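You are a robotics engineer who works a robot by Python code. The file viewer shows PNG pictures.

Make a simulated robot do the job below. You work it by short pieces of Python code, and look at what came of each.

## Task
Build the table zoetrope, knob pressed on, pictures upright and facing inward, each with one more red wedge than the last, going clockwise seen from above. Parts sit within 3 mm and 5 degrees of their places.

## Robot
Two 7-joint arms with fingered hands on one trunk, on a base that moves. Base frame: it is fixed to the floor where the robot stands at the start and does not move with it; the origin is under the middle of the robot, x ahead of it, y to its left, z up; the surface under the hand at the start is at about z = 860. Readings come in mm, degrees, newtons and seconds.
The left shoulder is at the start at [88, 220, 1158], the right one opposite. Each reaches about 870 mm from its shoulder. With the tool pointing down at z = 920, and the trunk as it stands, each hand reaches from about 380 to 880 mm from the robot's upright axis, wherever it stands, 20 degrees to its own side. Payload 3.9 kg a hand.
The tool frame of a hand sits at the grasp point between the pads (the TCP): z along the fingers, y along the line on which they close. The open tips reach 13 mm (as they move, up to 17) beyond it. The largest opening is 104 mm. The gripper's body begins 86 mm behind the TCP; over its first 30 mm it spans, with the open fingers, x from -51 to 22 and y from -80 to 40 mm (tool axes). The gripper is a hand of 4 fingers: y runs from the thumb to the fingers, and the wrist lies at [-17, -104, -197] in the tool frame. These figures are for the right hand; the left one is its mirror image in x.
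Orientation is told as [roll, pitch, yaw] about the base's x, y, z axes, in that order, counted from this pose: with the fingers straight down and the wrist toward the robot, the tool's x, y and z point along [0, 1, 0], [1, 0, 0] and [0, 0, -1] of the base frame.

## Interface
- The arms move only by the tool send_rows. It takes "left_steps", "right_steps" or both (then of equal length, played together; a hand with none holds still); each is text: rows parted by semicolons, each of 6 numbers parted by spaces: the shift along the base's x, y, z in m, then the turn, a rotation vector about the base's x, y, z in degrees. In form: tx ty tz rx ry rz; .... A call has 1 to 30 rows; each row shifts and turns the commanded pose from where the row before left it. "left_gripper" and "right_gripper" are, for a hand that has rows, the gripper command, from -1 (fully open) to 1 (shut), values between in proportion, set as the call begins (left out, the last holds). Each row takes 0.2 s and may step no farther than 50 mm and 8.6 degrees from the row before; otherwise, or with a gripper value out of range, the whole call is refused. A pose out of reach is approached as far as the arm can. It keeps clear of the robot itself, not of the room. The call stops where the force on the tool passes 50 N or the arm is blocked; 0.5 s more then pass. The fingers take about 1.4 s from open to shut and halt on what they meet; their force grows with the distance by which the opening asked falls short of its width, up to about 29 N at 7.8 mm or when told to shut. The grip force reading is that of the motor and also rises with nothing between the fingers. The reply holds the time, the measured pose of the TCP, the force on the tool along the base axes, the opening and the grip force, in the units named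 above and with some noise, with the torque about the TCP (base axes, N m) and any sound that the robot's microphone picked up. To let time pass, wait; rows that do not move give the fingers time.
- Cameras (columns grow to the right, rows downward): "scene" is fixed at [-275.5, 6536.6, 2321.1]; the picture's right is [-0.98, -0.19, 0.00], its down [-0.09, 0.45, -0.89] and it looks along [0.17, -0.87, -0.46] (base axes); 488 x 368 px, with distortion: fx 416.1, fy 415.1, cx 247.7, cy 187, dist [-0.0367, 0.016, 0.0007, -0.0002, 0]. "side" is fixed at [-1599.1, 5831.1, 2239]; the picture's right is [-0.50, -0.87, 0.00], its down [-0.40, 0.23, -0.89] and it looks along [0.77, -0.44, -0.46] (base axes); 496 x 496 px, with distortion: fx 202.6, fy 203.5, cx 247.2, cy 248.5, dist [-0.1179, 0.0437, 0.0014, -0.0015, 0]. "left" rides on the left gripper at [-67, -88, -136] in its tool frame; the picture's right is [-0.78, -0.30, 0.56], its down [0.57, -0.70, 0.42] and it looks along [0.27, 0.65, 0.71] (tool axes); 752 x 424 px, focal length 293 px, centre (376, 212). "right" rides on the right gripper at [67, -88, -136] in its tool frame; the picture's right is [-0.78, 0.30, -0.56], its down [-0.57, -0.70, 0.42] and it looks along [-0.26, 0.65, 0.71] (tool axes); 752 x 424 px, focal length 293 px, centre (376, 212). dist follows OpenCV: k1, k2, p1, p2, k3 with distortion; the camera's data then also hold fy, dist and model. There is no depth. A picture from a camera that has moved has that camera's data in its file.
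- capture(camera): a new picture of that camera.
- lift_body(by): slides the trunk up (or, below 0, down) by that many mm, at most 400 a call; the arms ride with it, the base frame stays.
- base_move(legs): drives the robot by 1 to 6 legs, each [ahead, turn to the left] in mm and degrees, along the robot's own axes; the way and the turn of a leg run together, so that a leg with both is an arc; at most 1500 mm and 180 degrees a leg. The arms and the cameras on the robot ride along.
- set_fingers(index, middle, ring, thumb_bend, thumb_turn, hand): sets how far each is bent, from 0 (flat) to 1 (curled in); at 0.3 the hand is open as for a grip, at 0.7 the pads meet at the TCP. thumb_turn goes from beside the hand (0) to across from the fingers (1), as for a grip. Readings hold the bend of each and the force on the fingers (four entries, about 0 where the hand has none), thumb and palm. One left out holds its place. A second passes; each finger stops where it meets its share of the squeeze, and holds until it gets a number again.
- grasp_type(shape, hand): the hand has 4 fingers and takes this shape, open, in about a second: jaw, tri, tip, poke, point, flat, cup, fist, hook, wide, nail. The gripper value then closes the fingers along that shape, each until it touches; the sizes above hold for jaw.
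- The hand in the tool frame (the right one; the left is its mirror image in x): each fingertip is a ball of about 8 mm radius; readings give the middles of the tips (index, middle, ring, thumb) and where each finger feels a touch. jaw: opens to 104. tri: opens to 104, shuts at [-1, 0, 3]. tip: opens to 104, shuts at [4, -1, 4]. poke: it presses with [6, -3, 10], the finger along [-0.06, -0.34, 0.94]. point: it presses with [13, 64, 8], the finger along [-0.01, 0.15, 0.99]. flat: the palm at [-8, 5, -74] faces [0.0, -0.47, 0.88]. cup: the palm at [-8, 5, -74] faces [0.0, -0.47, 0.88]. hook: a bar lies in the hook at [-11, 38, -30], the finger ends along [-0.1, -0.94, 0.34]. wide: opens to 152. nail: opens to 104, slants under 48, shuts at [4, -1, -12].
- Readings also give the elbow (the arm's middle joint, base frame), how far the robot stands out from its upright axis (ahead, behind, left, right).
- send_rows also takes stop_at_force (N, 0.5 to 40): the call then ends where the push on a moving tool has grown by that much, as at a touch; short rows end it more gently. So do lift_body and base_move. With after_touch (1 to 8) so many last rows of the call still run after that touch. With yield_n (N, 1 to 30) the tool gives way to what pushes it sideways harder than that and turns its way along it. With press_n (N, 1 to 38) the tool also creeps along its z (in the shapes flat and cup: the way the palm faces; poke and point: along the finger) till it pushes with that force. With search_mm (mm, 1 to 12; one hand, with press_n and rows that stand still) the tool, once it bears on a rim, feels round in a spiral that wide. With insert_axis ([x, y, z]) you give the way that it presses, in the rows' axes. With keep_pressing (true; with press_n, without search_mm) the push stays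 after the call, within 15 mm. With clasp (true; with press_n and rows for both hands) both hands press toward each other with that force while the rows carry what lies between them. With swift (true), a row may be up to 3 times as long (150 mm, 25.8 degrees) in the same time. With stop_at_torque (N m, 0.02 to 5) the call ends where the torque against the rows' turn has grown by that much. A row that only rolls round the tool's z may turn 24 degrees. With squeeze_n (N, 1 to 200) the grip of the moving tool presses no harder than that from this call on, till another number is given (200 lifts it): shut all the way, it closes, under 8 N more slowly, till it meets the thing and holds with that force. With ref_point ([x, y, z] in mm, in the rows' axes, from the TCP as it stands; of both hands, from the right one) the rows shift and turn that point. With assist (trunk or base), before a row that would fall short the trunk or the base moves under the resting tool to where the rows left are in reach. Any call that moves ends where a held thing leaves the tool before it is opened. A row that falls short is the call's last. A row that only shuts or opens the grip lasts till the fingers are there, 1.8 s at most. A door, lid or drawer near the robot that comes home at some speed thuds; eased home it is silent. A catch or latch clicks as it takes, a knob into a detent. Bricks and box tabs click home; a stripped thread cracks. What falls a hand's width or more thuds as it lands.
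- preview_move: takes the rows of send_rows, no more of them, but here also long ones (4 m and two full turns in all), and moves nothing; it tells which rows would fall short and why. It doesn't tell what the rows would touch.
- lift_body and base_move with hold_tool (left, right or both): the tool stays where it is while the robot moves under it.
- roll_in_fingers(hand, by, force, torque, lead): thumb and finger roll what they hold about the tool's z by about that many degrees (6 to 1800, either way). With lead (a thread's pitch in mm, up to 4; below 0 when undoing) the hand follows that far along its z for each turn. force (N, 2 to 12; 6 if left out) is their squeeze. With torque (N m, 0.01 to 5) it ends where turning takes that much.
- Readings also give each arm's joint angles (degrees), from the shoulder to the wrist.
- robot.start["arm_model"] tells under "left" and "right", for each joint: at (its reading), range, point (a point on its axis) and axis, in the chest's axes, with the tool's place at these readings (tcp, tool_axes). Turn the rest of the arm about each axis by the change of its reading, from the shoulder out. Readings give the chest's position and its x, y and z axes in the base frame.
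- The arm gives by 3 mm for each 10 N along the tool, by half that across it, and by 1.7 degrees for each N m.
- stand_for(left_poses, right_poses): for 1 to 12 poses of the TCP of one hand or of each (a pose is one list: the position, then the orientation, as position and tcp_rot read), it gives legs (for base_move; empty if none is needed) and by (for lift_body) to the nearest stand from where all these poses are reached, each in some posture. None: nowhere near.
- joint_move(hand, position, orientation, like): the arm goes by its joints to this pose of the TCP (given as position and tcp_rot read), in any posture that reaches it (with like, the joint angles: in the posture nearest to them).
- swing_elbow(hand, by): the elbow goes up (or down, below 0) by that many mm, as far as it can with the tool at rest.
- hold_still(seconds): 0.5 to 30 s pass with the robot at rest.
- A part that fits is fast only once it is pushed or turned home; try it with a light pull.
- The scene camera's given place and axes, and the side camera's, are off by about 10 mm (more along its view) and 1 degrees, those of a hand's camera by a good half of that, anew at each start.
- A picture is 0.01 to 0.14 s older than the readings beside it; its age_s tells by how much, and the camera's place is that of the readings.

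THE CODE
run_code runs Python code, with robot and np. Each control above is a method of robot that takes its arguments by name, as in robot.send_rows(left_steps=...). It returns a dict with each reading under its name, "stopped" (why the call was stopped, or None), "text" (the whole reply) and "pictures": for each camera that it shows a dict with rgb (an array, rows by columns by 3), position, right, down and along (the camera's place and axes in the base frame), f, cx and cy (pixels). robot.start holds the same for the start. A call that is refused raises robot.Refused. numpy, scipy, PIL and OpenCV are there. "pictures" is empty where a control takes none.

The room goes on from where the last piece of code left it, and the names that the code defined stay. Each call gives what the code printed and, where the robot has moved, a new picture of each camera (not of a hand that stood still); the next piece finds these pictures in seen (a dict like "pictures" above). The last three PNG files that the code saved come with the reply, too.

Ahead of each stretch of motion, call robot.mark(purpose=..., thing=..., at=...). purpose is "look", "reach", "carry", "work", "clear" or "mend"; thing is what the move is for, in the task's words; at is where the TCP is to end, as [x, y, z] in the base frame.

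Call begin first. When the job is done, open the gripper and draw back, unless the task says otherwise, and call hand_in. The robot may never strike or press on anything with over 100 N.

Request:
begin()

```text
The code runs in /workdir/runs/start0.
t: 0.0
left_position: [551.6, 112.4, 1145.2]
left_tcp_rot: [0.0, 0.0, 0.0]
left_force: [0.4, -0.4, 0.7]
left_ft_torque: [0.03, 0.01, -0.02]
left_opening: 103.8
left_grip_force: 0.1
left_shape: jaw
left_bend: [0.3, 0.3, 0.3, 0.3, 0.98]
left_finger forces: [0.0, 0.0, 0.0, 0.1, 0.0, 0.0]
left_fingertips: [[-12.0, 59.8, 2.7], [11.1, 60.4, 4.1], [34.5, 59.7, -0.3], [0.2, -59.5, 0.7]]
left_joint angles: [62.9, 43.1, -26.4, 119.5, 52.2, -115.2, 59.5]
left_elbow: [333.2, 360.1, 1101.9]
right_position: [473.2, -377.7, 1199.8]
right_tcp_rot: [0.0, 0.0, 0.0]
right_force: [-0.7, 0.0, -0.6]
right_ft_torque: [-0.02, 0.01, 0.03]
right_opening: 103.5
right_grip_force: 0.2
right_shape: jaw
right_bend: [0.3, 0.3, 0.3, 0.3, 0.98]
right_finger forces: [0.0, 0.1, 0.1, 0.0, 0.1, 0.1]
right_fingertips: [[12.1, 59.1, 3.5], [-10.6, 59.5, 3.8], [-35.0, 59.0, -0.2], [-0.3, -59.1, 0.7]]
right_joint angles: [34.3, 68.7, 19.8, 120.6, 74.9, -115.0, 31.6]
right_elbow: [200.9, -481.5, 1100.8]
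trunk travel left (down, up): [-600.0, 340.0]
robot x, y, heading: [-0.2, 0.8, 0.2]
stands out: [629.0, 235.0, 434.0, 560.0]
chest position: [0.2, -0.6, 1147.4]
chest axes: [[1.0, 0.0, -0.0002], [0.0, 1.0, 0.0001], [0.0002, -0.0001, 1.0]]
at 0 s; pictures: scene, right, left, side
```

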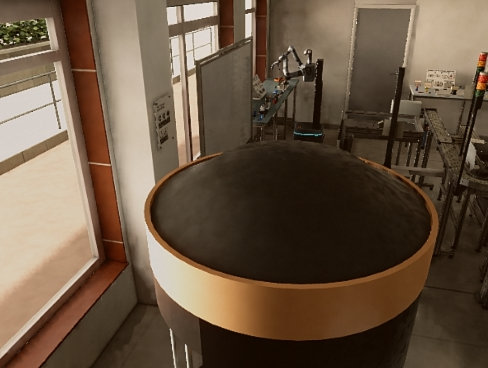

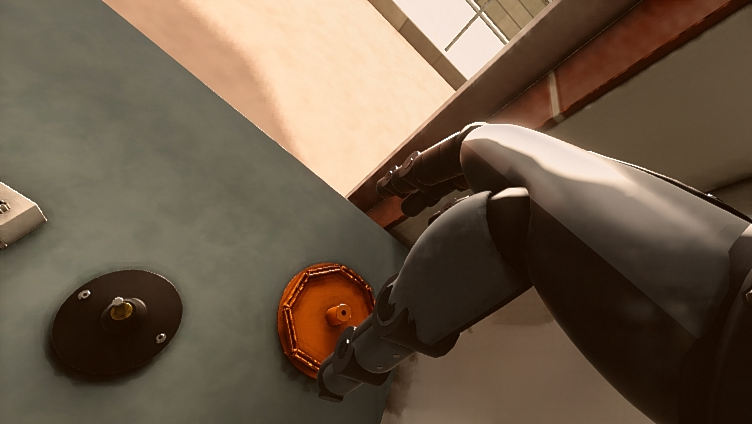

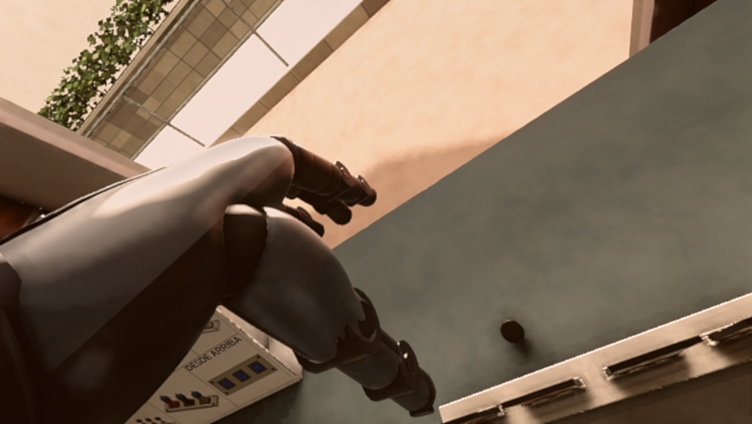

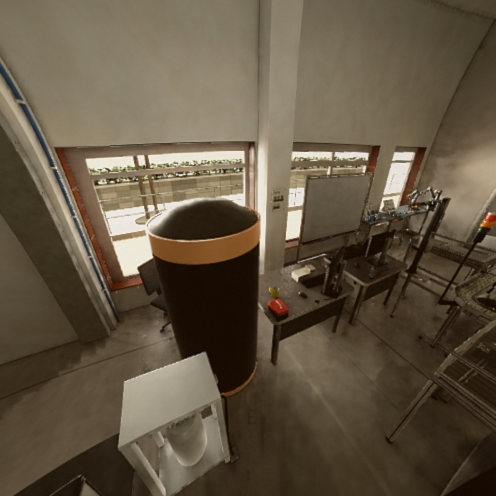

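```python
from PIL import Image
import cv2, os
print(os.getcwd())
print(robot.start.keys())
P=robot.start['pictures']
for k,v in P.items():
    print(k,{a:(b if a!='rgb' else b.shape) for a,b in v.items()})
print(robot.start['arm_model'])
def up(img,box,s,name):
    x0,y0,x1,y1=box
    im=Image.fromarray(img[y0:y1,x0:x1]).resize((int((x1-x0)*s),int((y1-y0)*s)),Image.LANCZOS)
    im.save(name)
up(P['scene']['rgb'],(230,30,350,150),8,'a.png')
up(P['side']['rgb'],(350,170,460,250),9,'b.png')
up(P['right']['rgb'],(0,160,420,424),3,'c.png')
```

```text
/workdir/runs/start0
dict_keys(['stopped', 'text', 't', 'left_position', 'left_tcp_rot', 'left_force', 'left_ft_torque', 'left_opening', 'left_grip_force', 'left_shape', 'left_bend', 'left_finger forces', 'left_fingertips', 'left_joint angles', 'left_elbow', 'right_position', 'right_tcp_rot', 'right_force', 'right_ft_torque', 'right_opening', 'right_grip_force', 'right_shape', 'right_bend', 'right_finger forces', 'right_fingertips', 'right_joint angles', 'right_elbow', 'trunk travel left (down, up)', 'robot x, y, heading', 'stands out', 'chest position', 'chest axes', 'pictures', 'arm_model'])
scene {'position': array([-275.5, 6536.6, 2321.1]), 'right': array([-0.981 , -0.1939,  0.    ]), 'down': array([-0.0897,  0.4535, -0.8867]), 'along': array([ 0.172 , -0.8699, -0.4623]), 'f': 416.1, 'cx': 247.7, 'cy': 187.0, 'fy': 415.1, 'dist': array([-0.0367,  0.016 ,  0.0007, -0.0002,  0.    ]), 'model': 'radial', 'age_s': 0.041, 'rgb': (368, 488, 3)}
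right {'position': array([ 385.5, -310.5, 1336.1]), 'right': array([ 0.2959, -0.7762,  0.5567]), 'down': array([-0.7016, -0.5721, -0.4248]), 'along': array([ 0.6482, -0.2649, -0.7138]), 'f': 292.7, 'cx': 376.0, 'cy': 212.0, 'age_s': 0.034, 'rgb': (424, 752, 3)}
left {'position': array([ 464.2,   43.8, 1281.2]), 'right': array([-0.295 , -0.777 , -0.5561]), 'down': array([-0.7019,  0.5711, -0.4256]), 'along': array([ 0.6483,  0.2648, -0.7139]), 'f': 292.7, 'cx': 376.0, 'cy': 212.0, 'age_s': 0.044, 'rgb': (424, 752, 3)}
side {'position': array([-1599.1,  5831.1,  2239. ]), 'right': array([-0.4956, -0.8686,  0.    ]), 'down': array([-0.4029,  0.2299, -0.8859]), 'along': array([ 0.7695, -0.439 , -0.4638]), 'f': 202.6, 'cx': 247.2, 'cy': 248.5, 'fy': 203.5, 'dist': array([-0.1179,  0.0437,  0.0014, -0.0015,  0.    ]), 'model': 'radial', 'age_s': 0.066, 'rgb': (496, 496, 3)}
{'left': {'at': [62.92, 43.05, -26.39, 119.47, 52.24, -115.17, 59.48], 'range': [[-66.0, 170.0], [-23.0, 147.0], [-147.0, 147.0], [2.0, 144.0], [-164.0, 164.0], [-115.0, 115.0], [-172.0, 172.0]], 'point': [[69.8, 153.6, 0.1], [88.1, 219.8, 10.8], [157.6, 266.5, -12.0], [337.1, 357.7, -48.4], [378.5, 278.0, 20.2], [446.5, 128.5, 194.9], [479.7, 128.5, 151.0]], 'axis': [[0.0001, -0.9554, -0.2954], [0.4551, -0.2631, 0.8507], [-0.8012, -0.5378, 0.2623], [0.1458, -0.6006, -0.7861], [-0.1111, 0.7797, -0.6163], [-0.6879, -0.5079, -0.5185], [-0.602, 0.0, 0.7985]], 'slides': [False, False, False, False, False, False, False], 'tcp': [551.0, 111.7, -1.6], 'tool_axes': [[-0.0001, 1.0, -0.0001], [1.0, 0.0001, 0.0002], [0.0002, -0.0001, -1.0]]}, 'right': {'at': [34.28, 68.7, 19.84, 120.57, 74.89, -115.02, 31.59], 'range': [[-66.0, 170.0], [-23.0, 147.0], [-147.0, 147.0], [2.0, 144.0], [-164.0, 164.0], [-115.0, 115.0], [-172.0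, 172.0]], 'point': [[69.8, -153.4, 0.1], [81.4, -221.9, 3.5], [111.8, -300.0, -19.0], [201.4, -481.5, -48.5], [259.4, -452.5, 44.2], [369.1, -394.9, 249.5], [402.1, -394.9, 205.6]], 'axis': [[-0.0001, -0.9553, 0.2956], [-0.8262, -0.1665, -0.5382], [0.3506, -0.8997, -0.2599], [-0.6952, -0.436, 0.5715], [0.3619, 0.4746, 0.8024], [0.4184, -0.8518, 0.3152], [0.6018, 0.0001, -0.7987]], 'slides': [False, False, False, False, False, False, False], 'tcp': [473.5, -378.1, 53.0], 'tool_axes': [[-0.0001, 1.0, 0.0001], [1.0, 0.0001, 0.0], [0.0, 0.0001, -1.0]]}}
at 0 s; pictures: a.png, b.png, c.png
```

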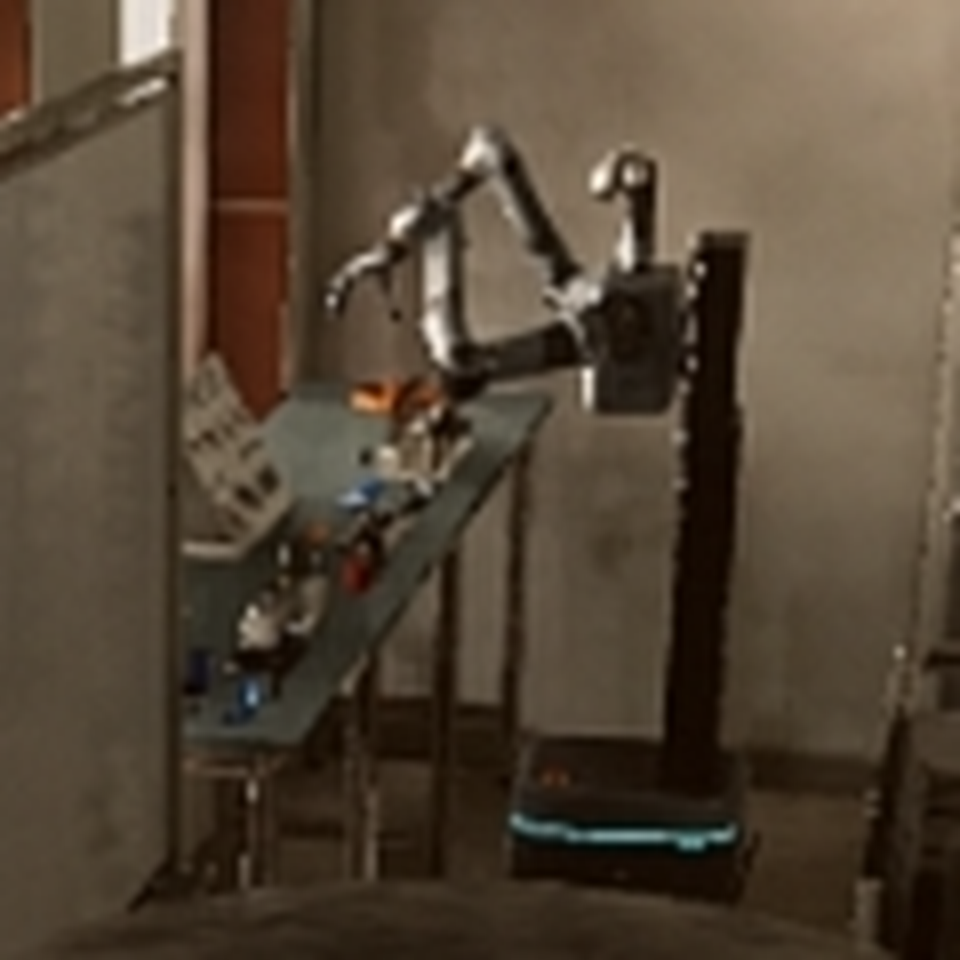

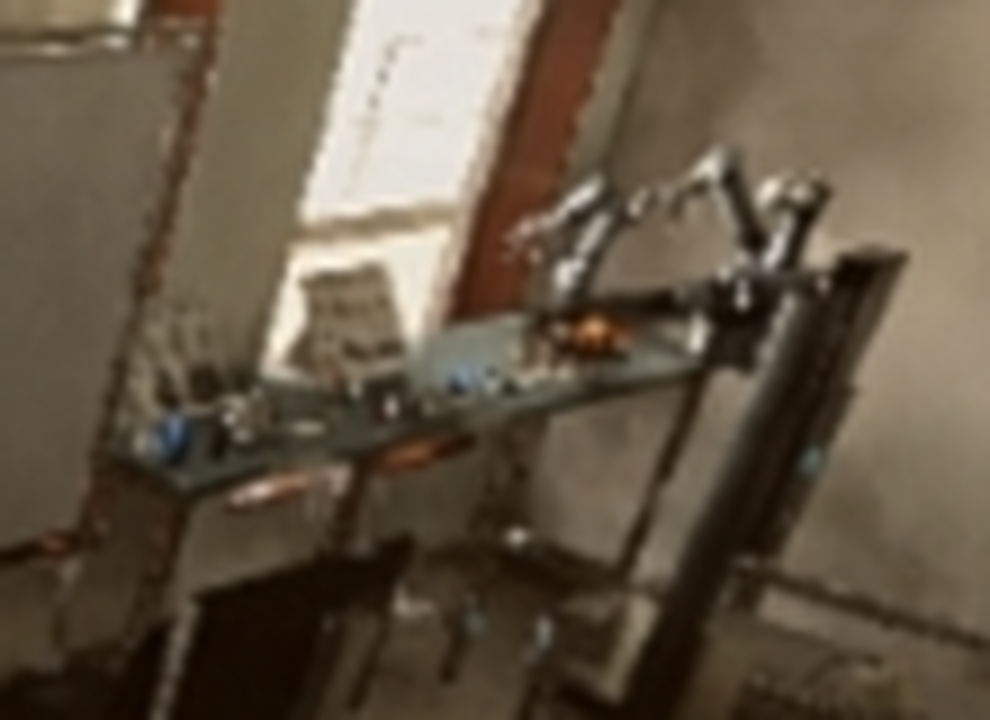

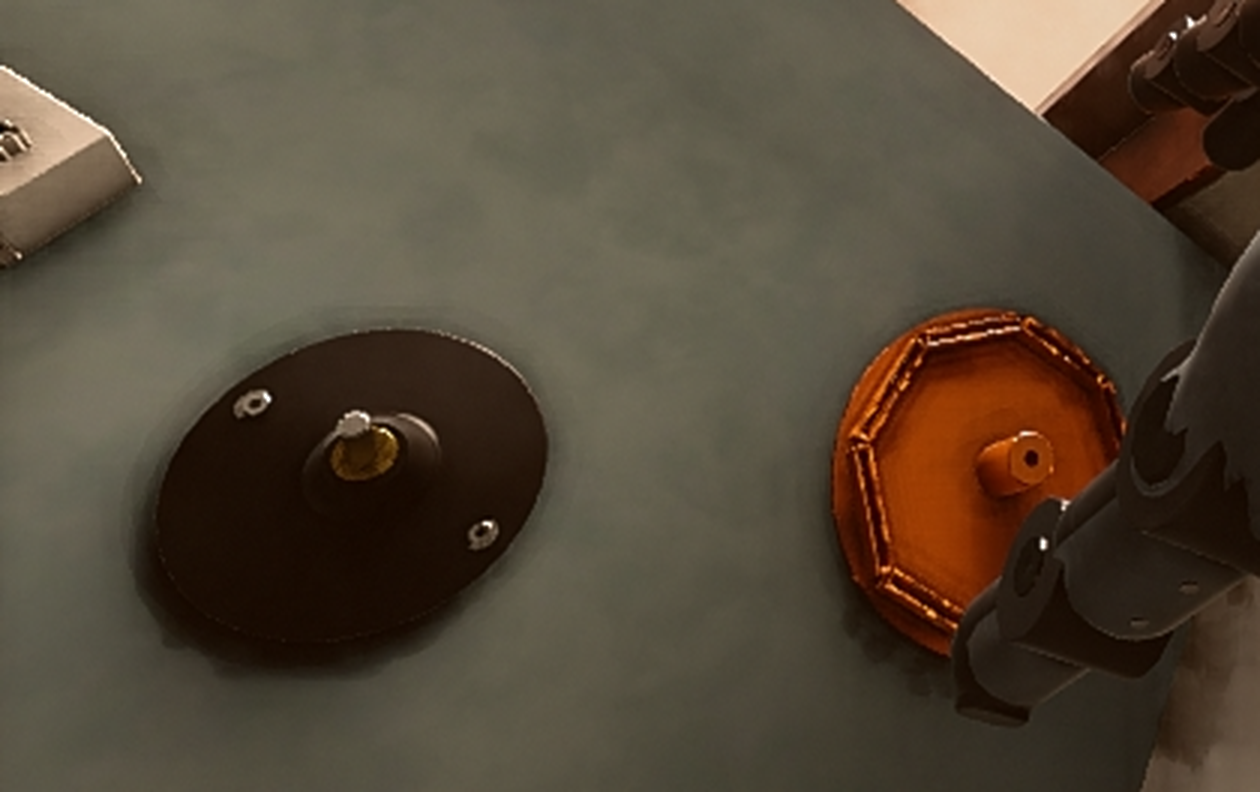

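```python
def proj(c,p):
    p=np.asarray(p,float); d=p-c['position']
    z=d@c['along']
    return np.stack([c['cx']+c['f']*(d@c['right'])/z, c['cy']+c['f']*(d@c['down'])/z],-1)
def ray(c,u,v):
    d=c['along']+c['right']*(u-c['cx'])/c['f']+c['down']*(v-c['cy'])/c['f']
    return d/np.linalg.norm(d)
def onz(c,u,v,z):
    d=ray(c,u,v); return c['position']+d*(z-c['position'][2])/d[2]
def ortho(c,z,xr,yr,s=2,grid=50):
    xs=np.arange(xr[1],xr[0],-1/s); ys=np.arange(yr[1],yr[0],-1/s)
    X,Y=np.meshgrid(xs,ys,indexing='ij')
    Pp=np.stack([X,Y,np.full_like(X,z)],-1)
    uv=proj(c,Pp).astype(np.float32)
    bad=((Pp-c['position'])@c['along'])<=0
    uv[bad]=-10
    im=cv2.remap(c['rgb'],uv[...,0],uv[...,1],cv2.INTER_CUBIC)
    im=np.ascontiguousarray(im)
    if grid:
        for x in range(int(np.ceil(xr[0]/grid))*grid,int(xr[1]),grid):
            r=int((xr[1]-x)*s); cv2.line(im,(0,r),(12,r),(0,255,255),1); cv2.putText(im,str(x),(14,r+4),0,0.4,(0,255,255),1)
        for y in range(int(np.ceil(yr[0]/grid))*grid,int(yr[1]),grid):
            r=int((yr[1]-y)*s); cv2.line(im,(r,0),(r,12),(0,255,255),1); cv2.putText(im,str(y),(r-12,24),0,0.4,(0,255,255),1)
    return im
def save(im,n): Image.fromarray(im).save(n)
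save(ortho(P['right'],860,(250,950),(-900,100),1.3),'a.png')
save(ortho(P['left'],860,(250,950),(-300,800),1.2),'b.png')
up(P['left']['rgb'],(100,270,752,424),2.4,'c.png')
```

```text
at 0 s; pictures: a.png, b.png, c.png
```

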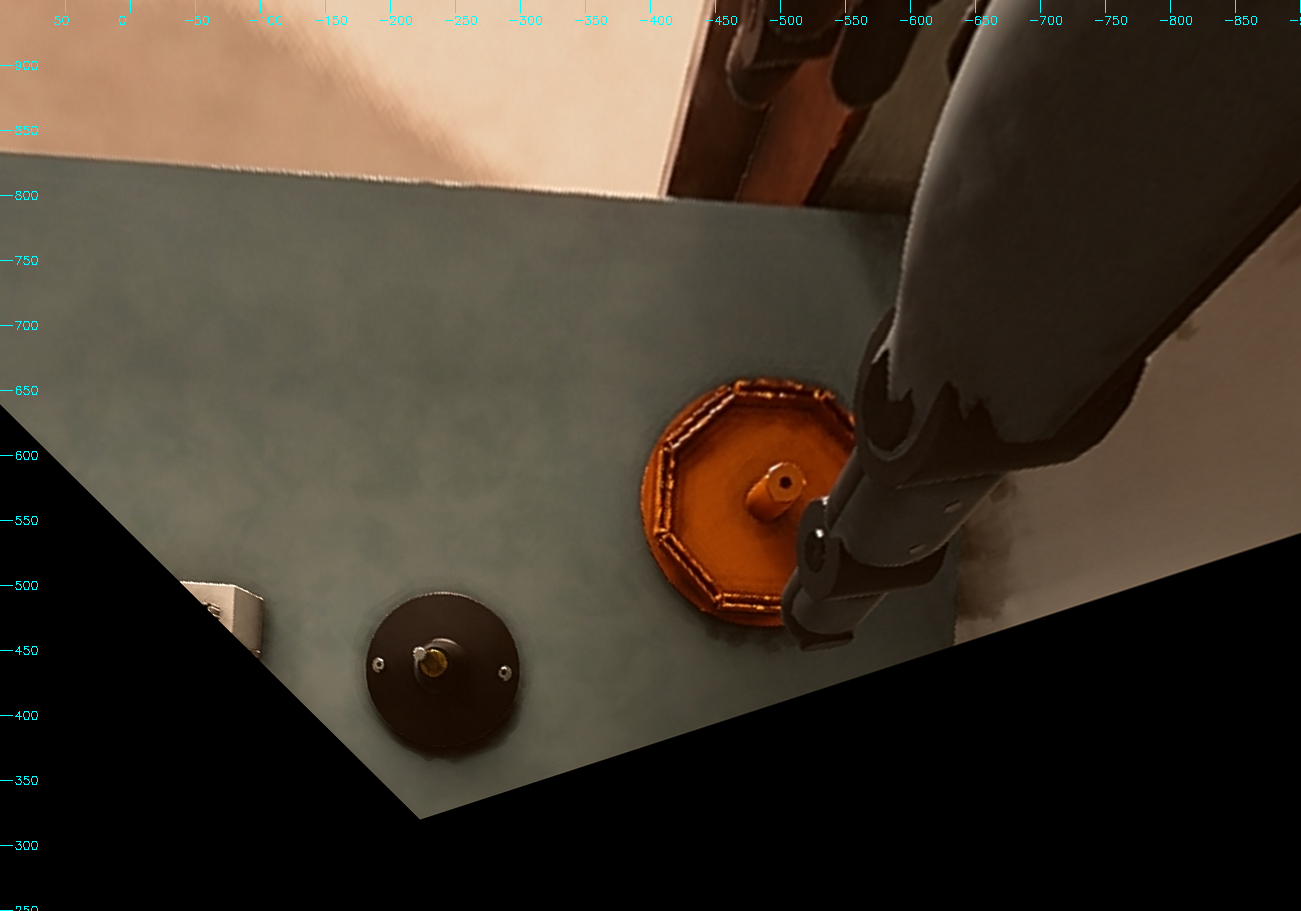

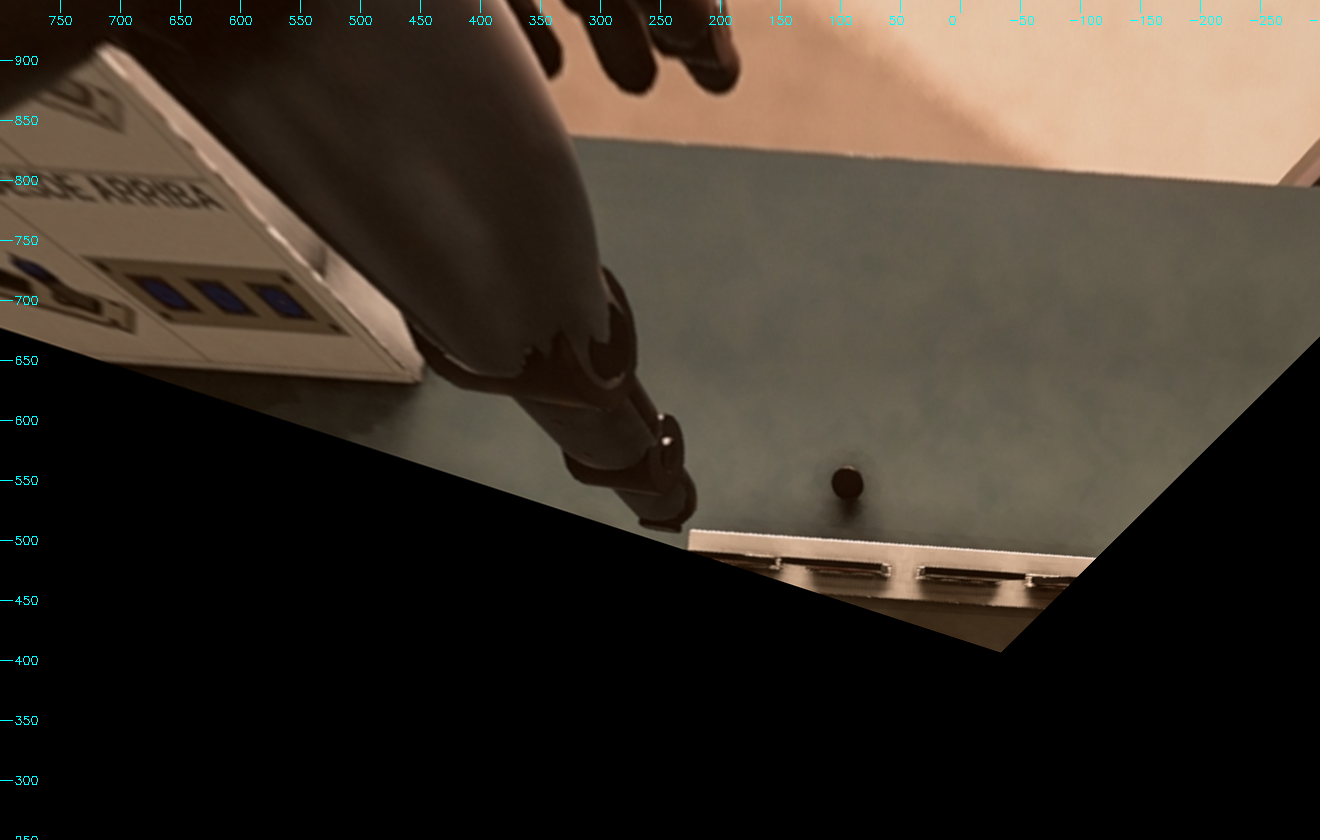

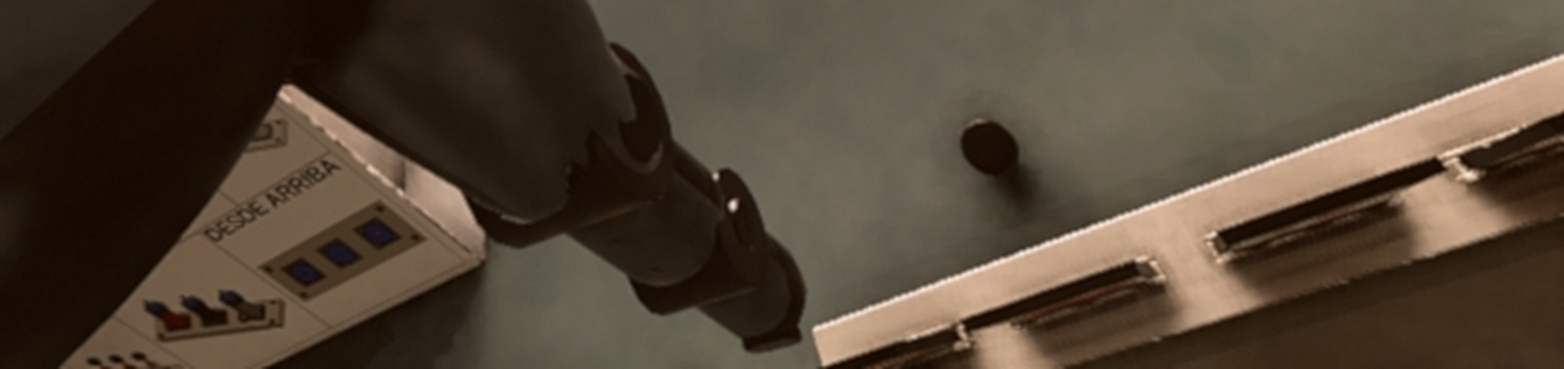

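```python
from scipy.spatial.transform import Rotation as Rot, Slerp
from scipy.optimize import least_squares
R0=np.array([[0,1,0],[1,0,0],[0,0,-1]],float).T
def rpy2R(r): return Rot.from_euler('xyz',r,degrees=True).as_matrix()@R0
def R2rpy(R): return Rot.from_matrix(R@R0.T).as_euler('xyz',degrees=True)
def rv(v): return Rot.from_rotvec(np.radians(v)).as_matrix()
S=robot.start
CMD={h:(np.array(S[h+'_position'],float),rpy2R(S[h+'_tcp_rot'])) for h in('left','right')}
# nominal camera mounts
MOUNT={}
for h in('left','right'):
    c=P[h]; p,R=CMD[h]
    MOUNT[h]=(R.T@(c['position']-p), R.T@np.stack([c['right'],c['down'],c['along']],1))
    print(h,MOUNT[h])
def simcam(h,p,R):
    t,M=MOUNT[h]; A=R@M
    return dict(position=p+R@t,right=A[:,0],down=A[:,1],along=A[:,2],f=292.7,cx=376.,cy=212.)
AM=S['arm_model']
def fk(h,q,chest=np.array([0,0,1147.4])):
    m=AM[h]; Rm=np.eye(3); t=np.zeros(3); pts=[]
    for i in range(7):
        a=np.array(m['axis'][i]); p=np.array(m['point'][i])
        pts.append(Rm@p+t+chest)
        Ri=rv(a/np.linalg.norm(a)*(q[i]-m['at'][i]))
        t=t+Rm@(p-Ri@p); Rm=Rm@Ri
    return Rm@np.array(m['tcp'])+t+chest, Rm@np.array(m['tool_axes']).T, np.array(pts)
def ik(h,p,R,q0=None,chest=np.array([0,0,1147.4]),w=0.003):
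    m=AM[h]; rg=np.array(m['range']); q0=np.clip(np.array(m['at'] if q0 is None else q0,float),rg[:,0]+.01,rg[:,1]-.01)
    def f(q):
        a,B,_=fk(h,q,chest)
        return np.r_[a-p,np.degrees(Rot.from_matrix(B@R.T).as_rotvec())*3,w*(q-q0)]
    s=least_squares(f,q0,bounds=(rg[:,0],rg[:,1]))
    return s.x,np.linalg.norm(s.fun[:3]),np.linalg.norm(s.fun[3:6])/3
def rows_between(p0,Ra,p1,Rb,step=35,astep=7,n=None,ease=True):
    d=p1-p0; w=np.degrees(Rot.from_matrix(Rb@Ra.T).as_rotvec())
    if n is None: n=max(1,int(np.ceil(max(np.linalg.norm(d)/step,np.linalg.norm(w)/astep))))
    return [np.r_[d/n/1000,w/n] for _ in range(n)]
def txt(rows): return '; '.join(' '.join('%.5f'%x for x in r) for r in rows)
def prev(h,poses):
    p,R=CMD[h]; rows=[]
    for a,B in poses:
        a=np.array(a,float); rows+=rows_between(p,R,a,B,step=45,astep=8); p,R=a,B
    if len(rows)>30:
        p,R=CMD[h]; rows=[]
        for a,B in poses:
            a=np.array(a,float); rows+=rows_between(p,R,a,B,n=1); p,R=a,B
    r=robot.preview_move(**{h+'_steps':txt(rows)})
    print(r['text'])
pts=np.array([[480,210,960],[470,-80,960],[400,210,900],[390,-80,900],[435,-240,900],[545,93,870]],float)
for pos,rp in [((400,150,1100),(0,-15,-35)),((380,120,1120),(0,-15,-45)),((380,100,1100),(0,-20,-55)),((370,130,1100),(0,-20,-45)),((360,160,1080),(0,-20,-45))]:
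    R=rpy2R(rp); c=simcam('left',np.array(pos,float),R)
    q,e,ea=ik('left',np.array(pos,float),R)
    print(pos,rp,c['position'].round(),q.round(),round(e,1),round(ea,1)); print(proj(c,pts).round().tolist())
    prev('left',[(pos,R)])
```

```text
left (array([ -68.6,  -87.4, -136. ]), array([[-0.777 ,  0.5711,  0.2648],
       [-0.295 , -0.7019,  0.6483],
       [ 0.5561,  0.4256,  0.7139]]))
right (array([  67.2,  -87.7, -136.3]), array([[-0.7762, -0.5721, -0.2649],
       [ 0.2959, -0.7016,  0.6482],
       [-0.5567,  0.4248,  0.7138]]))
(400, 150, 1100) (0, -15, -35) [ 263.  162. 1209.] [  33.   33.    8.  144.   72. -115.   25.] 29.5 11.6
[[380.0, 366.0], [515.0, 152.0], [472.0, 438.0], [603.0, 188.0], [606.0, 95.0], [437.0, 286.0]]
left hand would fall short: row 4, 5 (row 4: joint 4, 6 at its end (1 is at the shoulder); short by 36.0 mm and 8.0 degrees; another posture of the arm reaches the last pose; with assist the robot looks for a place from which the rows are in reach)
left fingertips at the last pose, as now bent (base frame): [[440.0, 106.0, 1113.0], [454.0, 124.0, 1112.0], [467.0, 145.0, 1116.0], [352.0, 182.0, 1084.0]]
(380, 120, 1120) (0, -15, -45) [ 247.  156. 1229.] [  39.   32.    8.  144.   81. -115.   25.] 27.1 11.1
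[[365.0, 413.0], [468.0, 190.0], [462.0, 473.0], [545.0, 216.0], [537.0, 135.0], [413.0, 321.0]]
left hand would fall short: row 4, 5, 6 (row 4: joint 4, 6 at its end (1 is at the shoulder); short by 16.0 mm and 4.0 degrees; another posture of the arm reaches the last pose; with assist the robot looks for a place from which the rows are in reach)
left fingertips at the last pose, as now bent (base frame): [[412.0, 70.0, 1133.0], [429.0, 85.0, 1132.0], [445.0, 103.0, 1136.0], [339.0, 160.0, 1104.0]]
(380, 100, 1100) (0, -20, -55) [ 250.  166. 1198.] [  33.   19.    9.  144.   77. -115.   11.] 27.3 11.0
[[345.0, 480.0], [442.0, 217.0], [466.0, 551.0], [521.0, 236.0], [503.0, 163.0], [398.0, 365.0]]
left hand would fall short: row 5, 6, 7, 8 (row 5: joint 4, 6 at its end (1 is at the shoulder); short by 14.0 mm and 4.0 degrees; another posture of the arm reaches the last pose; with assist the robot looks for a place from which the rows are in reach)
left fingertips at the last pose, as now bent (base frame): [[403.0, 46.0, 1118.0], [422.0, 58.0, 1117.0], [441.0, 73.0, 1121.0], [348.0, 145.0, 1079.0]]
(370, 130, 1100) (0, -20, -45) [ 231.  172. 1198.] [-66. 102.  91. 144. 126. -41.   1.] 23.3 11.6
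[[353.0, 406.0], [467.0, 189.0], [450.0, 475.0], [546.0, 215.0], [540.0, 138.0], [411.0, 322.0]]
left hand would fall short: row 4, 5, 6, 7 (row 4: joint 4, 6 at its end (1 is at the shoulder); short by 15.0 mm and 4.0 degrees; another posture of the arm reaches the last pose; with assist the robot looks for a place from which the rows are in reach)
left fingertips at the last pose, as now bent (base frame): [[401.0, 81.0, 1117.0], [419.0, 96.0, 1117.0], [435.0, 114.0, 1121.0], [330.0, 169.0, 1079.0]]
(360, 160, 1080) (0, -20, -45) [ 221.  202. 1178.] [-66.  95.  86. 144. 133. -42. -12.] 25.2 12.5
[[350.0, 364.0], [462.0, 164.0], [443.0, 424.0], [537.0, 187.0], [534.0, 118.0], [407.0, 296.0]]
left hand would fall short: row 4, 5, 6, 7 (row 4: joint 4 at its end (1 is at the shoulder); short by 27.0 mm and 6.0 degrees; another posture of the arm reaches the last pose; with assist the robot looks for a place from which the rows are in reach)
left fingertips at the last pose, as now bent (base frame): [[391.0, 111.0, 1098.0], [408.0, 126.0, 1097.0], [424.0, 144.0, 1101.0], [320.0, 199.0, 1059.0]]
at 0 s; pictures: scene, side
```

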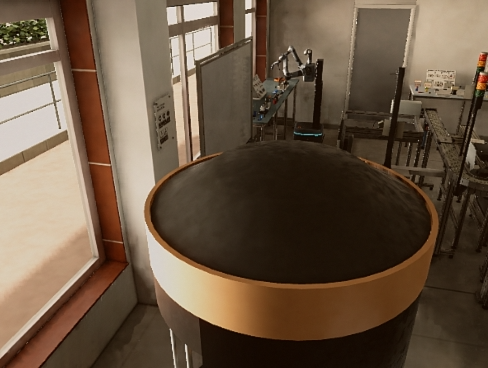

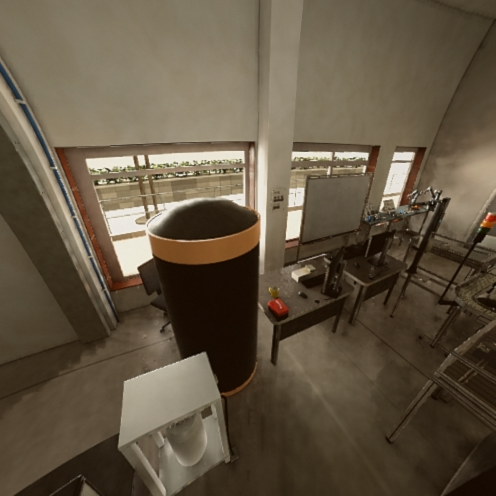

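```python
C0=np.array([435,-240.])
def scan(h,chest,zs=1010):
    out=[]
    for sgn in (1,-1):
        q=None
        q,_,_=ik(h,np.array([450,50 if h=='left' else -50,1060.]),rpy2R((0,0,0)),None,chest)
        for k in range(0,5):
            th=sgn*45*k
            for sub in (-30,-15,0):
                t=th+sgn*sub if k else 0
                p=np.r_[C0+78*np.array([np.cos(np.radians(t)),np.sin(np.radians(t))]),zs]
                q,e,ea=ik(h,p,rpy2R((0,0,t)),q,chest)
            out.append((th,round(e),round(ea),q.round().astype(int).tolist()))
    return out
for ch in ([0,0,1147],[0,0,1300],[0,0,1450]):
    print('chest',ch)
    for h in ('right','left'):
        print(h)
        for o in scan(h,np.array(ch,float)): print('  ',o)
```

```text
chest [0, 0, 1147]
right
   (0, 0, 0, [23, 61, -11, 136, 49, -94, 50])
   (45, 0, 0, [23, 58, -6, 134, 74, -86, 9])
   (90, 0, 0, [27, 53, -3, 129, 100, -98, -28])
   (135, 0, 0, [33, 55, -6, 126, 122, -115, -59])
   (180, 0, 0, [60, 82, -42, 127, 136, -115, -110])
   (0, 0, 0, [23, 61, -11, 136, 49, -94, 50])
   (-45, 0, 0, [28, 68, -20, 137, 45, -115, 93])
   (-90, 0, 0, [78, 92, -70, 140, 84, -115, 152])
   (-135, 10, 9, [148, 65, -147, 124, 134, -92, 172])
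   (-180, 34, 35, [137, 55, -147, 105, 164, -97, 172])
left
   (0, 0, 0, [85, 0, -65, 81, 42, -100, 89])
   (45, 0, 0, [101, 3, -75, 79, 72, -115, 136])
   (90, 0, 0, [130, -2, -98, 68, 131, -106, 172])
   (135, 31, 26, [135, -19, -117, 38, 164, -115, 172])
   (180, 73, 66, [118, -23, -109, 14, 164, -115, 172])
   (0, 0, 0, [85, 0, -65, 81, 42, -100, 89])
   (-45, 0, 0, [85, 2, -63, 82, 51, -75, 49])
   (-90, 0, 0, [84, -1, -56, 78, 75, -69, -1])
   (-135, 0, 0, [85, -7, -48, 69, 96, -87, -47])
   (-180, 0, 0, [88, -11, -46, 61, 106, -112, -84])
chest [0, 0, 1300]
right
   (0, 0, 0, [7, 56, -24, 130, 27, -76, 49])
   (45, 0, 0, [11, 62, -23, 130, 59, -62, 5])
   (90, 0, 0, [17, 62, -22, 127, 90, -74, -42])
   (135, 0, 0, [23, 61, -26, 124, 105, -97, -78])
   (180, 0, 0, [31, 66, -36, 126, 106, -115, -114])
   (0, 0, 0, [7, 56, -24, 130, 27, -76, 49])
   (-45, 0, 0, [7, 46, -25, 128, 9, -104, 82])
   (-90, 0, 0, [36, 76, -55, 134, 53, -115, 153])
   (-135, 29, 21, [23, 77, -35, 131, 81, -115, 172])
   (-180, 47, 36, [-21, -23, -21, 129, -48, -115, 162])
left
   (0, 0, 0, [64, -7, -70, 73, 20, -90, 86])
   (45, 0, 0, [69, -10, -73, 70, 34, -115, 128])
   (90, 0, 0, [121, -16, -113, 62, 132, -91, 172])
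   (135, 26, 25, [118, -23, -124, 39, 164, -100, 172])
   (180, 63, 60, [95, -23, -112, 15, 164, -103, 172])
   (0, 0, 0, [64, -7, -70, 73, 20, -90, 86])
   (-45, 0, 0, [67, -3, -72, 76, 35, -65, 49])
   (-90, 0, 0, [70, -4, -68, 74, 67, -57, -5])
   (-135, 0, 0, [72, -9, -61, 65, 90, -76, -57])
   (-180, 0, 0, [77, -14, -61, 56, 99, -101, -96])
chest [0, 0, 1450]
right
   (0, 0, 0, [6, 54, -42, 112, 11, -54, 59])
   (45, 0, 0, [22, 67, -58, 114, 46, -33, 14])
   (90, 0, 0, [32, 67, -60, 113, 92, -46, -53])
   (135, 0, 0, [37, 64, -63, 111, 102, -72, -93])
   (180, 0, 0, [42, 63, -71, 112, 94, -91, -125])
   (0, 0, 0, [6, 54, -42, 112, 11, -54, 59])
   (-45, 0, 0, [1, 42, -35, 110, -3, -83, 89])
   (-90, 0, 0, [0, 27, -28, 106, -10, -111, 115])
   (-135, 0, 0, [2, -20, 7, 94, -52, -115, 120])
   (-180, 27, 17, [-7, -23, 0, 103, -34, -115, 168])
left
   (0, 0, 0, [52, -16, -78, 50, 9, -71, 89])
   (45, 0, 0, [52, -23, -74, 41, 13, -95, 123])
   (90, 3, 1, [73, -23, -95, 41, 74, -103, 172])
   (135, 39, 28, [26, -23, -46, 63, 11, -115, 172])
   (180, 76, 61, [5, -23, -33, 79, 17, -101, 172])
   (0, 0, 0, [52, -16, -78, 50, 9, -71, 89])
   (-45, 0, 0, [57, -11, -82, 54, 27, -46, 49])
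   (-90, 0, 0, [63, -13, -79, 51, 71, -41, -18])
   (-135, 1, 0, [71, -23, -77, 32, 105, -63, -80])
   (-180, 7, 3, [72, -23, -80, 35, 104, -85, -114])
at 0 s; pictures: none, as the robot has not moved
```

```python
ch=np.array([0,0,1417.])
q0,_,_=ik('left',*CMD['left'],None,ch); print(q0.round())
for pos,rp in [((400,150,1100),(0,-15,-35)),((380,120,1100),(0,-20,-35)),((370,100,1080),(0,-25,-35)),((360,100,1070),(0,-25,-30)),((370,130,1100),(0,-20,-45)),((350,100,1070),(-10,-25,-30))]:
    R=rpy2R(rp); c=simcam('left',np.array(pos,float),R)
    q,e,ea=ik('left',np.array(pos,float),R,q0,ch)
    print(pos,rp,c['position'].round(),q.round(),round(e,1),round(ea,1), fk('left',q,ch)[2][[3,5]].round().tolist()); print(proj(c,pts).round().tolist())
q0,_,_=ik('right',*CMD['right'],None,ch); print(q0.round())
for pos,rp in [((563,-489,890),(0,0,0)),((563,-489,890),(0,0,-30)),((435,-240,930),(0,0,0)),((400,190,950),(0,0,0)),((470,190,990),(0,0,0)),((545,93,870),(0,0,30)),((400,-70,950),(0,0,0))]:
    q,e,ea=ik('right',np.array(pos,float),rpy2R(rp),q0,ch); print(pos,rp,q.round(),round(e,1),round(ea,1))
```

```text
[ 33.  46. -47. 122.  24. -85.  64.]
(400, 150, 1100) (0, -15, -35) [ 263.  162. 1209.] [-13.  76. -35. 144.   6. -32.  48.] 0.0 0.0 [[53.0, 501.0, 1332.0], [285.0, 251.0, 1263.0]]
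[[380.0, 366.0], [515.0, 152.0], [472.0, 438.0], [603.0, 188.0], [606.0, 95.0], [437.0, 286.0]]
(380, 120, 1100) (0, -20, -35) [ 235.  138. 1198.] [-17.  69. -38. 144.  -9. -31.  51.] 0.0 0.0 [[29.0, 487.0, 1301.0], [254.0, 229.0, 1249.0]]
[[356.0, 395.0], [500.0, 183.0], [443.0, 477.0], [586.0, 221.0], [595.0, 129.0], [425.0, 314.0]]
(370, 100, 1080) (0, -25, -35) [ 219.  122. 1166.] [-24.  58. -40. 139. -20. -25.  48.] 0.0 0.0 [[-12.0, 454.0, 1259.0], [234.0, 216.0, 1214.0]]
[[326.0, 413.0], [487.0, 197.0], [411.0, 510.0], [576.0, 237.0], [590.0, 144.0], [412.0, 331.0]]
(360, 100, 1070) (0, -25, -30) [ 207.  109. 1156.] [-27.  55. -41. 138. -32. -27.  56.] 0.0 0.0 [[-28.0, 443.0, 1252.0], [214.0, 203.0, 1204.0]]
[[320.0, 386.0], [491.0, 186.0], [393.0, 480.0], [579.0, 230.0], [606.0, 132.0], [411.0, 316.0]]
(370, 130, 1100) (0, -20, -45) [ 231.  172. 1198.] [-19.  78. -34. 144.   3. -19.  42.] 0.0 0.0 [[35.0, 502.0, 1343.0], [265.0, 259.0, 1249.0]]
[[353.0, 406.0], [467.0, 189.0], [450.0, 475.0], [546.0, 215.0], [540.0, 138.0], [411.0, 322.0]]
(350, 100, 1070) (-10, -25, -30) [ 206.  132. 1165.] [-31.  55. -35. 139. -10. -19.  42.] 0.0 0.0 [[-44.0, 443.0, 1261.0], [224.0, 231.0, 1199.0]]
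[[283.0, 388.0], [466.0, 206.0], [351.0, 485.0], [539.0, 254.0], [565.0, 172.0], [377.0, 324.0]]
[ -8.  49.  13. 133.  45. -85.  22.]
(563, -489, 890) (0, 0, 0) [  9.  36.  -5.  68.  44. -41. -10.] 0.0 0.0
(563, -489, 890) (0, 0, -30) [  8.  28.  -5.  69.   8. -45.  37.] 0.0 0.0
(435, -240, 930) (0, 0, 0) [-20.  24. -22. 114.  -2. -53.  29.] 0.0 0.0
(400, 190, 950) (0, 0, 0) [ 15. -11. -70.  74. -26. -79.  78.] 0.0 0.0
(470, 190, 990) (0, 0, 0) [ 25. -12. -62.  71. -18. -79.  73.] 0.0 0.0
(545, 93, 870) (0, 0, 30) [ 21.  -5. -44.  60.  -4. -42.  25.] 0.0 0.0
(400, -70, 950) (0, 0, 0) [-13.  19. -48. 114. -25. -67.  52.] 0.0 0.0
at 0 s; pictures: none, as the robot has not moved
```

```python
mk=np.zeros((424,752),np.uint8)
cv2.fillPoly(mk,[np.array([(0,240),(165,168),(270,135),(340,162),(377,195),(350,222),(325,240),(360,290),(410,342),(437,400),(415,418),(365,398),(300,362),(220,308),(150,400),(120,424),(0,424)])],1)
free=cv2.distanceTransform(np.pad(1-mk,1),cv2.DIST_L2,3)[1:-1,1:-1]
cp=np.array([[x-0.06*(60-y),y,z] for x,zz in((470,(905,1000)),(405,(870,965))) for z in zz for y in(205,60,-90)],float)
rng=np.random.default_rng(0); best=[]
for i in range(60000):
    pos=np.array([rng.uniform(330,450),rng.uniform(0,260),rng.uniform(1050,1130)]); rp=(rng.uniform(-30,30),rng.uniform(-40,0),rng.uniform(-60,20))
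    R=rpy2R(rp); c=simcam('left',pos,R)
    d=cp-c['position']
    if (d@c['along']).min()<50: continue
    uv=proj(c,cp)
    if uv.min()<0 or uv[:,0].max()>751 or uv[:,1].max()>423: continue
    if free[uv[:,1].astype(int),uv[:,0].astype(int)].min()<6: continue
    dn=np.linalg.norm(d,axis=1); sc=(d[:,0]/dn/dn**2).min()*1e5
    best.append((sc,pos,rp,c['position']))
best.sort(key=lambda a:-a[0]); n=0
q0,_,_=ik('left',*CMD['left'],None,ch)
for b in best[:400]:
    q,e,ea=ik('left',b[1],rpy2R(b[2]),q0,ch)
    wr=fk('left',q,ch)[2][5]
    if e<0.5 and q[3]<140 and wr[0]>220:
        print(round(b[0],2),b[1].round(),np.round(b[2]),b[3].round(),q.round(),wr.round()); n+=1
        if n>10:break
```

```text
0.23 [ 378.  183. 1057.] [  8. -14. -26.] [ 236.  155. 1155.] [-18.  74. -43. 139. -25. -40.  68.] [ 237.  238. 1221.]
0.23 [ 400.  179. 1089.] [ 19. -22. -36.] [ 237.  162. 1153.] [-10.  82. -49. 138. -44. -38.  81.] [ 234.  240. 1226.]
0.23 [ 394.  193. 1078.] [ 26. -26. -49.] [ 224.  203. 1123.] [  8.  94. -68. 131. -73. -34. 111.] [ 226.  278. 1199.]
0.22 [ 372.   98. 1098.] [ 24.  -2. -12.] [2.59e+02 1.00e+00 1.19e+03] [  29.   46.  -79.  140.  -10. -108.   65.] [ 249.   57. 1280.]
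0.22 [ 389.  203. 1054.] [  1. -27. -22.] [ 233.  190. 1134.] [  2.  91. -64. 128. -68. -36. 131.] [ 224.  284. 1181.]
0.22 [ 402.  196. 1059.] [  8. -26. -28.] [ 244.  183. 1133.] [-35.  49. -24. 133. -20. -20.  39.] [ 239.  271. 1191.]
at 0 s; pictures: none, as the robot has not moved
```

```python
LOG=[]   # all hand pictures with their tool poses
def pose(r,h): return np.array(r[h+'_position'],float),rpy2R(r[h+'_tcp_rot'])
def show(r,hs=('left','right')):
    print('t',r['t'],'stopped',r['stopped'])
    for h in hs:
        print(h,r[h+'_position'],r[h+'_tcp_rot'],'F',r[h+'_force'],'T',r[h+'_ft_torque'],'open',r[h+'_opening'],'gf',r[h+'_grip_force'],'q',r[h+'_joint angles'])
    for k in r:
        if 'sound' in k or 'hear' in k: print(k,r[k])
for h in('left','right'):
    LOG.append(dict(h=h,rgb=P[h]['rgb'],p=CMD[h][0].copy(),R=CMD[h][1].copy()))
robot.mark(purpose='look',thing='pictures in the rack',at=[385,185,1065])
r=robot.lift_body(by=270,hold_tool='both')
print(r['text'])
prev('left',[((385,185,1065),rpy2R((8,-20,-26)))])
```

```text
t: 4.5
left_position: [551.7, 111.1, 1144.2]
left_tcp_rot: [0.0, 0.0, 0.0]
left_force: [-0.1, -0.3, 0.3]
left_ft_torque: [0.0, -0.02, -0.02]
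left_opening: 103.8
left_grip_force: 0.0
left_shape: jaw
left_bend: [0.3, 0.3, 0.3, 0.3, 0.98]
left_finger forces: [0.1, 0.0, 0.0, 0.0, 0.0, 0.1]
left_fingertips: [[-12.0, 59.8, 2.7], [11.1, 60.4, 4.1], [34.5, 59.7, -0.3], [0.2, -59.5, 0.7]]
left_joint angles: [33.2, 45.9, -46.6, 121.8, 23.6, -85.6, 63.8]
left_elbow: [244.2, 399.2, 1257.2]
right_position: [474.2, -378.9, 1198.4]
right_tcp_rot: [0.0, 0.1, 0.0]
right_force: [0.6, 0.2, -0.7]
right_ft_torque: [-0.01, 0.0, 0.01]
right_opening: 103.5
right_grip_force: 0.1
right_shape: jaw
right_bend: [0.3, 0.3, 0.3, 0.3, 0.98]
right_finger forces: [0.0, 0.0, 0.1, 0.0, 0.0, 0.0]
right_fingertips: [[12.1, 59.1, 3.5], [-10.6, 59.5, 3.8], [-35.5, 59.6, -0.4], [-0.3, -59.1, 0.7]]
right_joint angles: [-6.7, 46.8, 13.6, 133.2, 43.9, -86.4, 20.9]
right_elbow: [68.8, -439.1, 1224.5]
trunk travel left (down, up): [-870.0, 70.0]
robot x, y, heading: [-0.2, 0.8, 0.2]
stands out: [629.0, 235.0, 474.0, 517.0]
chest position: [0.3, 0.2, 1416.3]
chest axes: [[1.0, 0.0, -0.0001], [0.0, 1.0, 0.0], [0.0001, 0.0, 1.0]]
every row is in reach
left fingertips at the last pose, as now bent (base frame): [[431.0, 149.0, 1081.0], [441.0, 169.0, 1084.0], [449.0, 191.0, 1091.0], [334.0, 209.0, 1044.0]]
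at 4 s; pictures: scene, side
```

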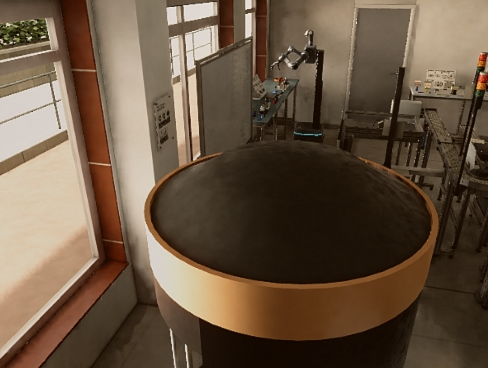

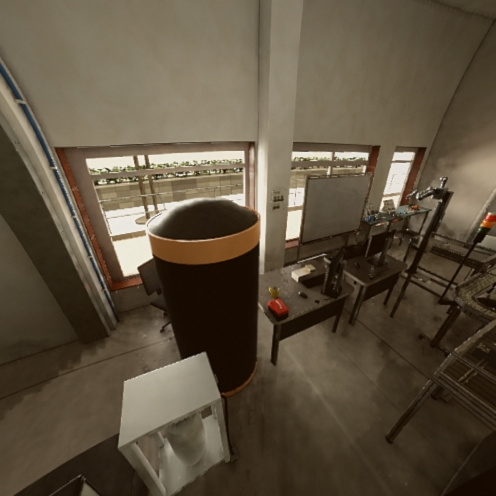

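```python
def smooth_rows(p0,Ra,way,step=35,astep=7):
    rows=[];p,R=p0,Ra
    for a,B in way:
        a=np.array(a,float); rows+=rows_between(p,R,a,B,step,astep); p,R=a,B
    return rows
def apply_rows(p,R,rows):
    for r_ in rows: p=p+r_[:3]*1000; R=rv(r_[3:])@R
    return p,R
def go(h,way,grip=None,step=35,astep=7,**kw):
    rows=smooth_rows(*CMD[h],way,step,astep)
    a={h+'_steps':txt(rows)}
    if grip is not None: a[h+'_gripper']=grip
    r=robot.send_rows(**a,**kw)
    if r['stopped'] is None and 'press_n' not in kw: CMD[h]=apply_rows(*CMD[h],rows)
    else: CMD[h]=pose(r,h)
    show(r,(h,))
    return r
r=go('left',[((385,185,1065),rpy2R((8,-20,-26)))])
c=robot.capture(camera='left'); print(c.keys()); print(c['text'])
```

```text
t 6.2 stopped None
left [384.4, 183.4, 1064.6] [8.0, -20.1, -26.2] F [-0.3, 0.0, -0.4] T [-0.01, 0.0, 0.01] open 103.8 gf 0.1 q [-23.7, 72.2, -37.5, 136.8, -34.9, -33.4, 73.9]
dict_keys(['stopped', 'text', 'taken', 'pictures'])
taken
at 6 s; pictures: scene, left, side
```

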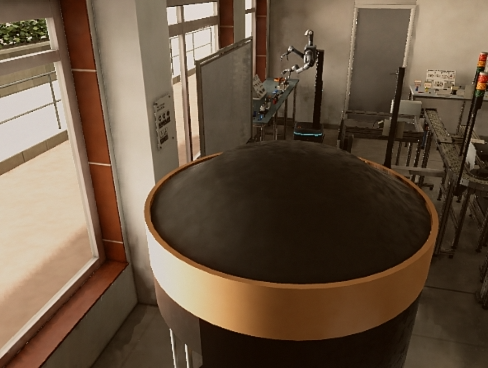

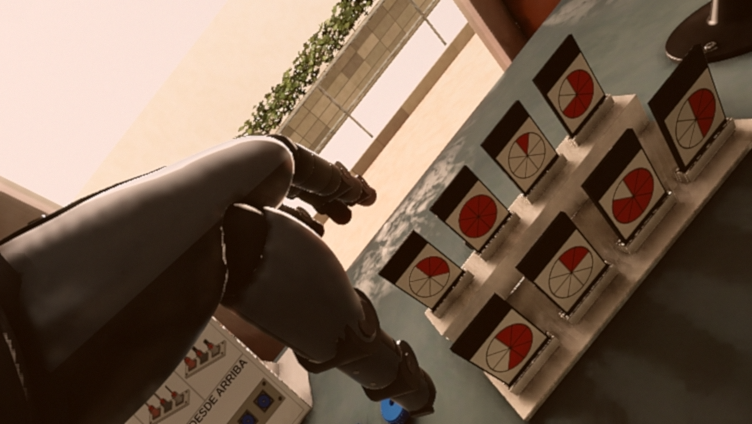

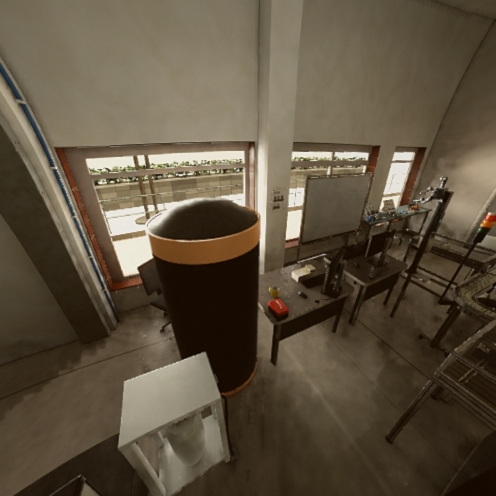

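```python
def snap(h,n=6,log=True,tag=''):
    ims=[];ps=[];As=[]
    for i in range(n):
        c=robot.capture(camera=h)['pictures'][h]
        ims.append(c['rgb'].astype(np.float32)); ps.append(c['position']); As.append(np.stack([c['right'],c['down'],c['along']],1))
    A=Rot.from_matrix(np.array(As)).mean().as_matrix()
    o=dict(h=h,tag=tag,rgb=np.mean(ims,0).round().astype(np.uint8),position=np.mean(ps,0),right=A[:,0],down=A[:,1],along=A[:,2],f=c['f'],cx=c['cx'],cy=c['cy'],sd=np.std(ps,0),isd=np.std(ims,0).mean())
    if log: SN.append(o)
    return o
SN=[dict(P['left'],h='left',tag='start'),dict(P['right'],h='right',tag='start')]
L1=snap('left',8,tag='rack'); print(L1['position'],L1['sd'],L1['isd'])
Rr=snap('right',8,tag='start2'); print(Rr['position'],Rr['sd'],Rr['isd'])
def plane(c,o,ex,ey,w,hh,s=3):
    # view of the plane through o; ex to the right, ey upward
    a=(np.arange(int(w*s))+.5)/s-w/2; b=hh/2-(np.arange(int(hh*s))+.5)/s
    Pp=np.array(o,float)+a[None,:,None]*np.array(ex,float)+b[:,None,None]*np.array(ey,float)
    uv=proj(c,Pp).astype(np.float32)
    return cv2.remap(c['rgb'],uv[...,0],uv[...,1],cv2.INTER_CUBIC)
def gam(im,g=0.7): return (255*(im/255.)**g).astype(np.uint8)
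ex=np.array([-0.06,-1,0]);ex/=np.linalg.norm(ex)
a=plane(L1,(470,60,950),ex,(0,0,1),380,130,3.5); b=plane(L1,(405,60,915),ex,(0,0,1),380,130,3.5)
save(gam(np.vstack([a,b])),'a.png')
up(gam(L1['rgb']),(360,0,752,424),3,'b.png')
```

```text
[ 233.5  162.2 1151.6] [0.00000000e+00 2.84217094e-14 2.27373675e-13] 3.7492933
[ 386.5 -310.3 1336. ] [0. 0. 0.] 4.486096
at 6 s; pictures: a.png, b.png
```

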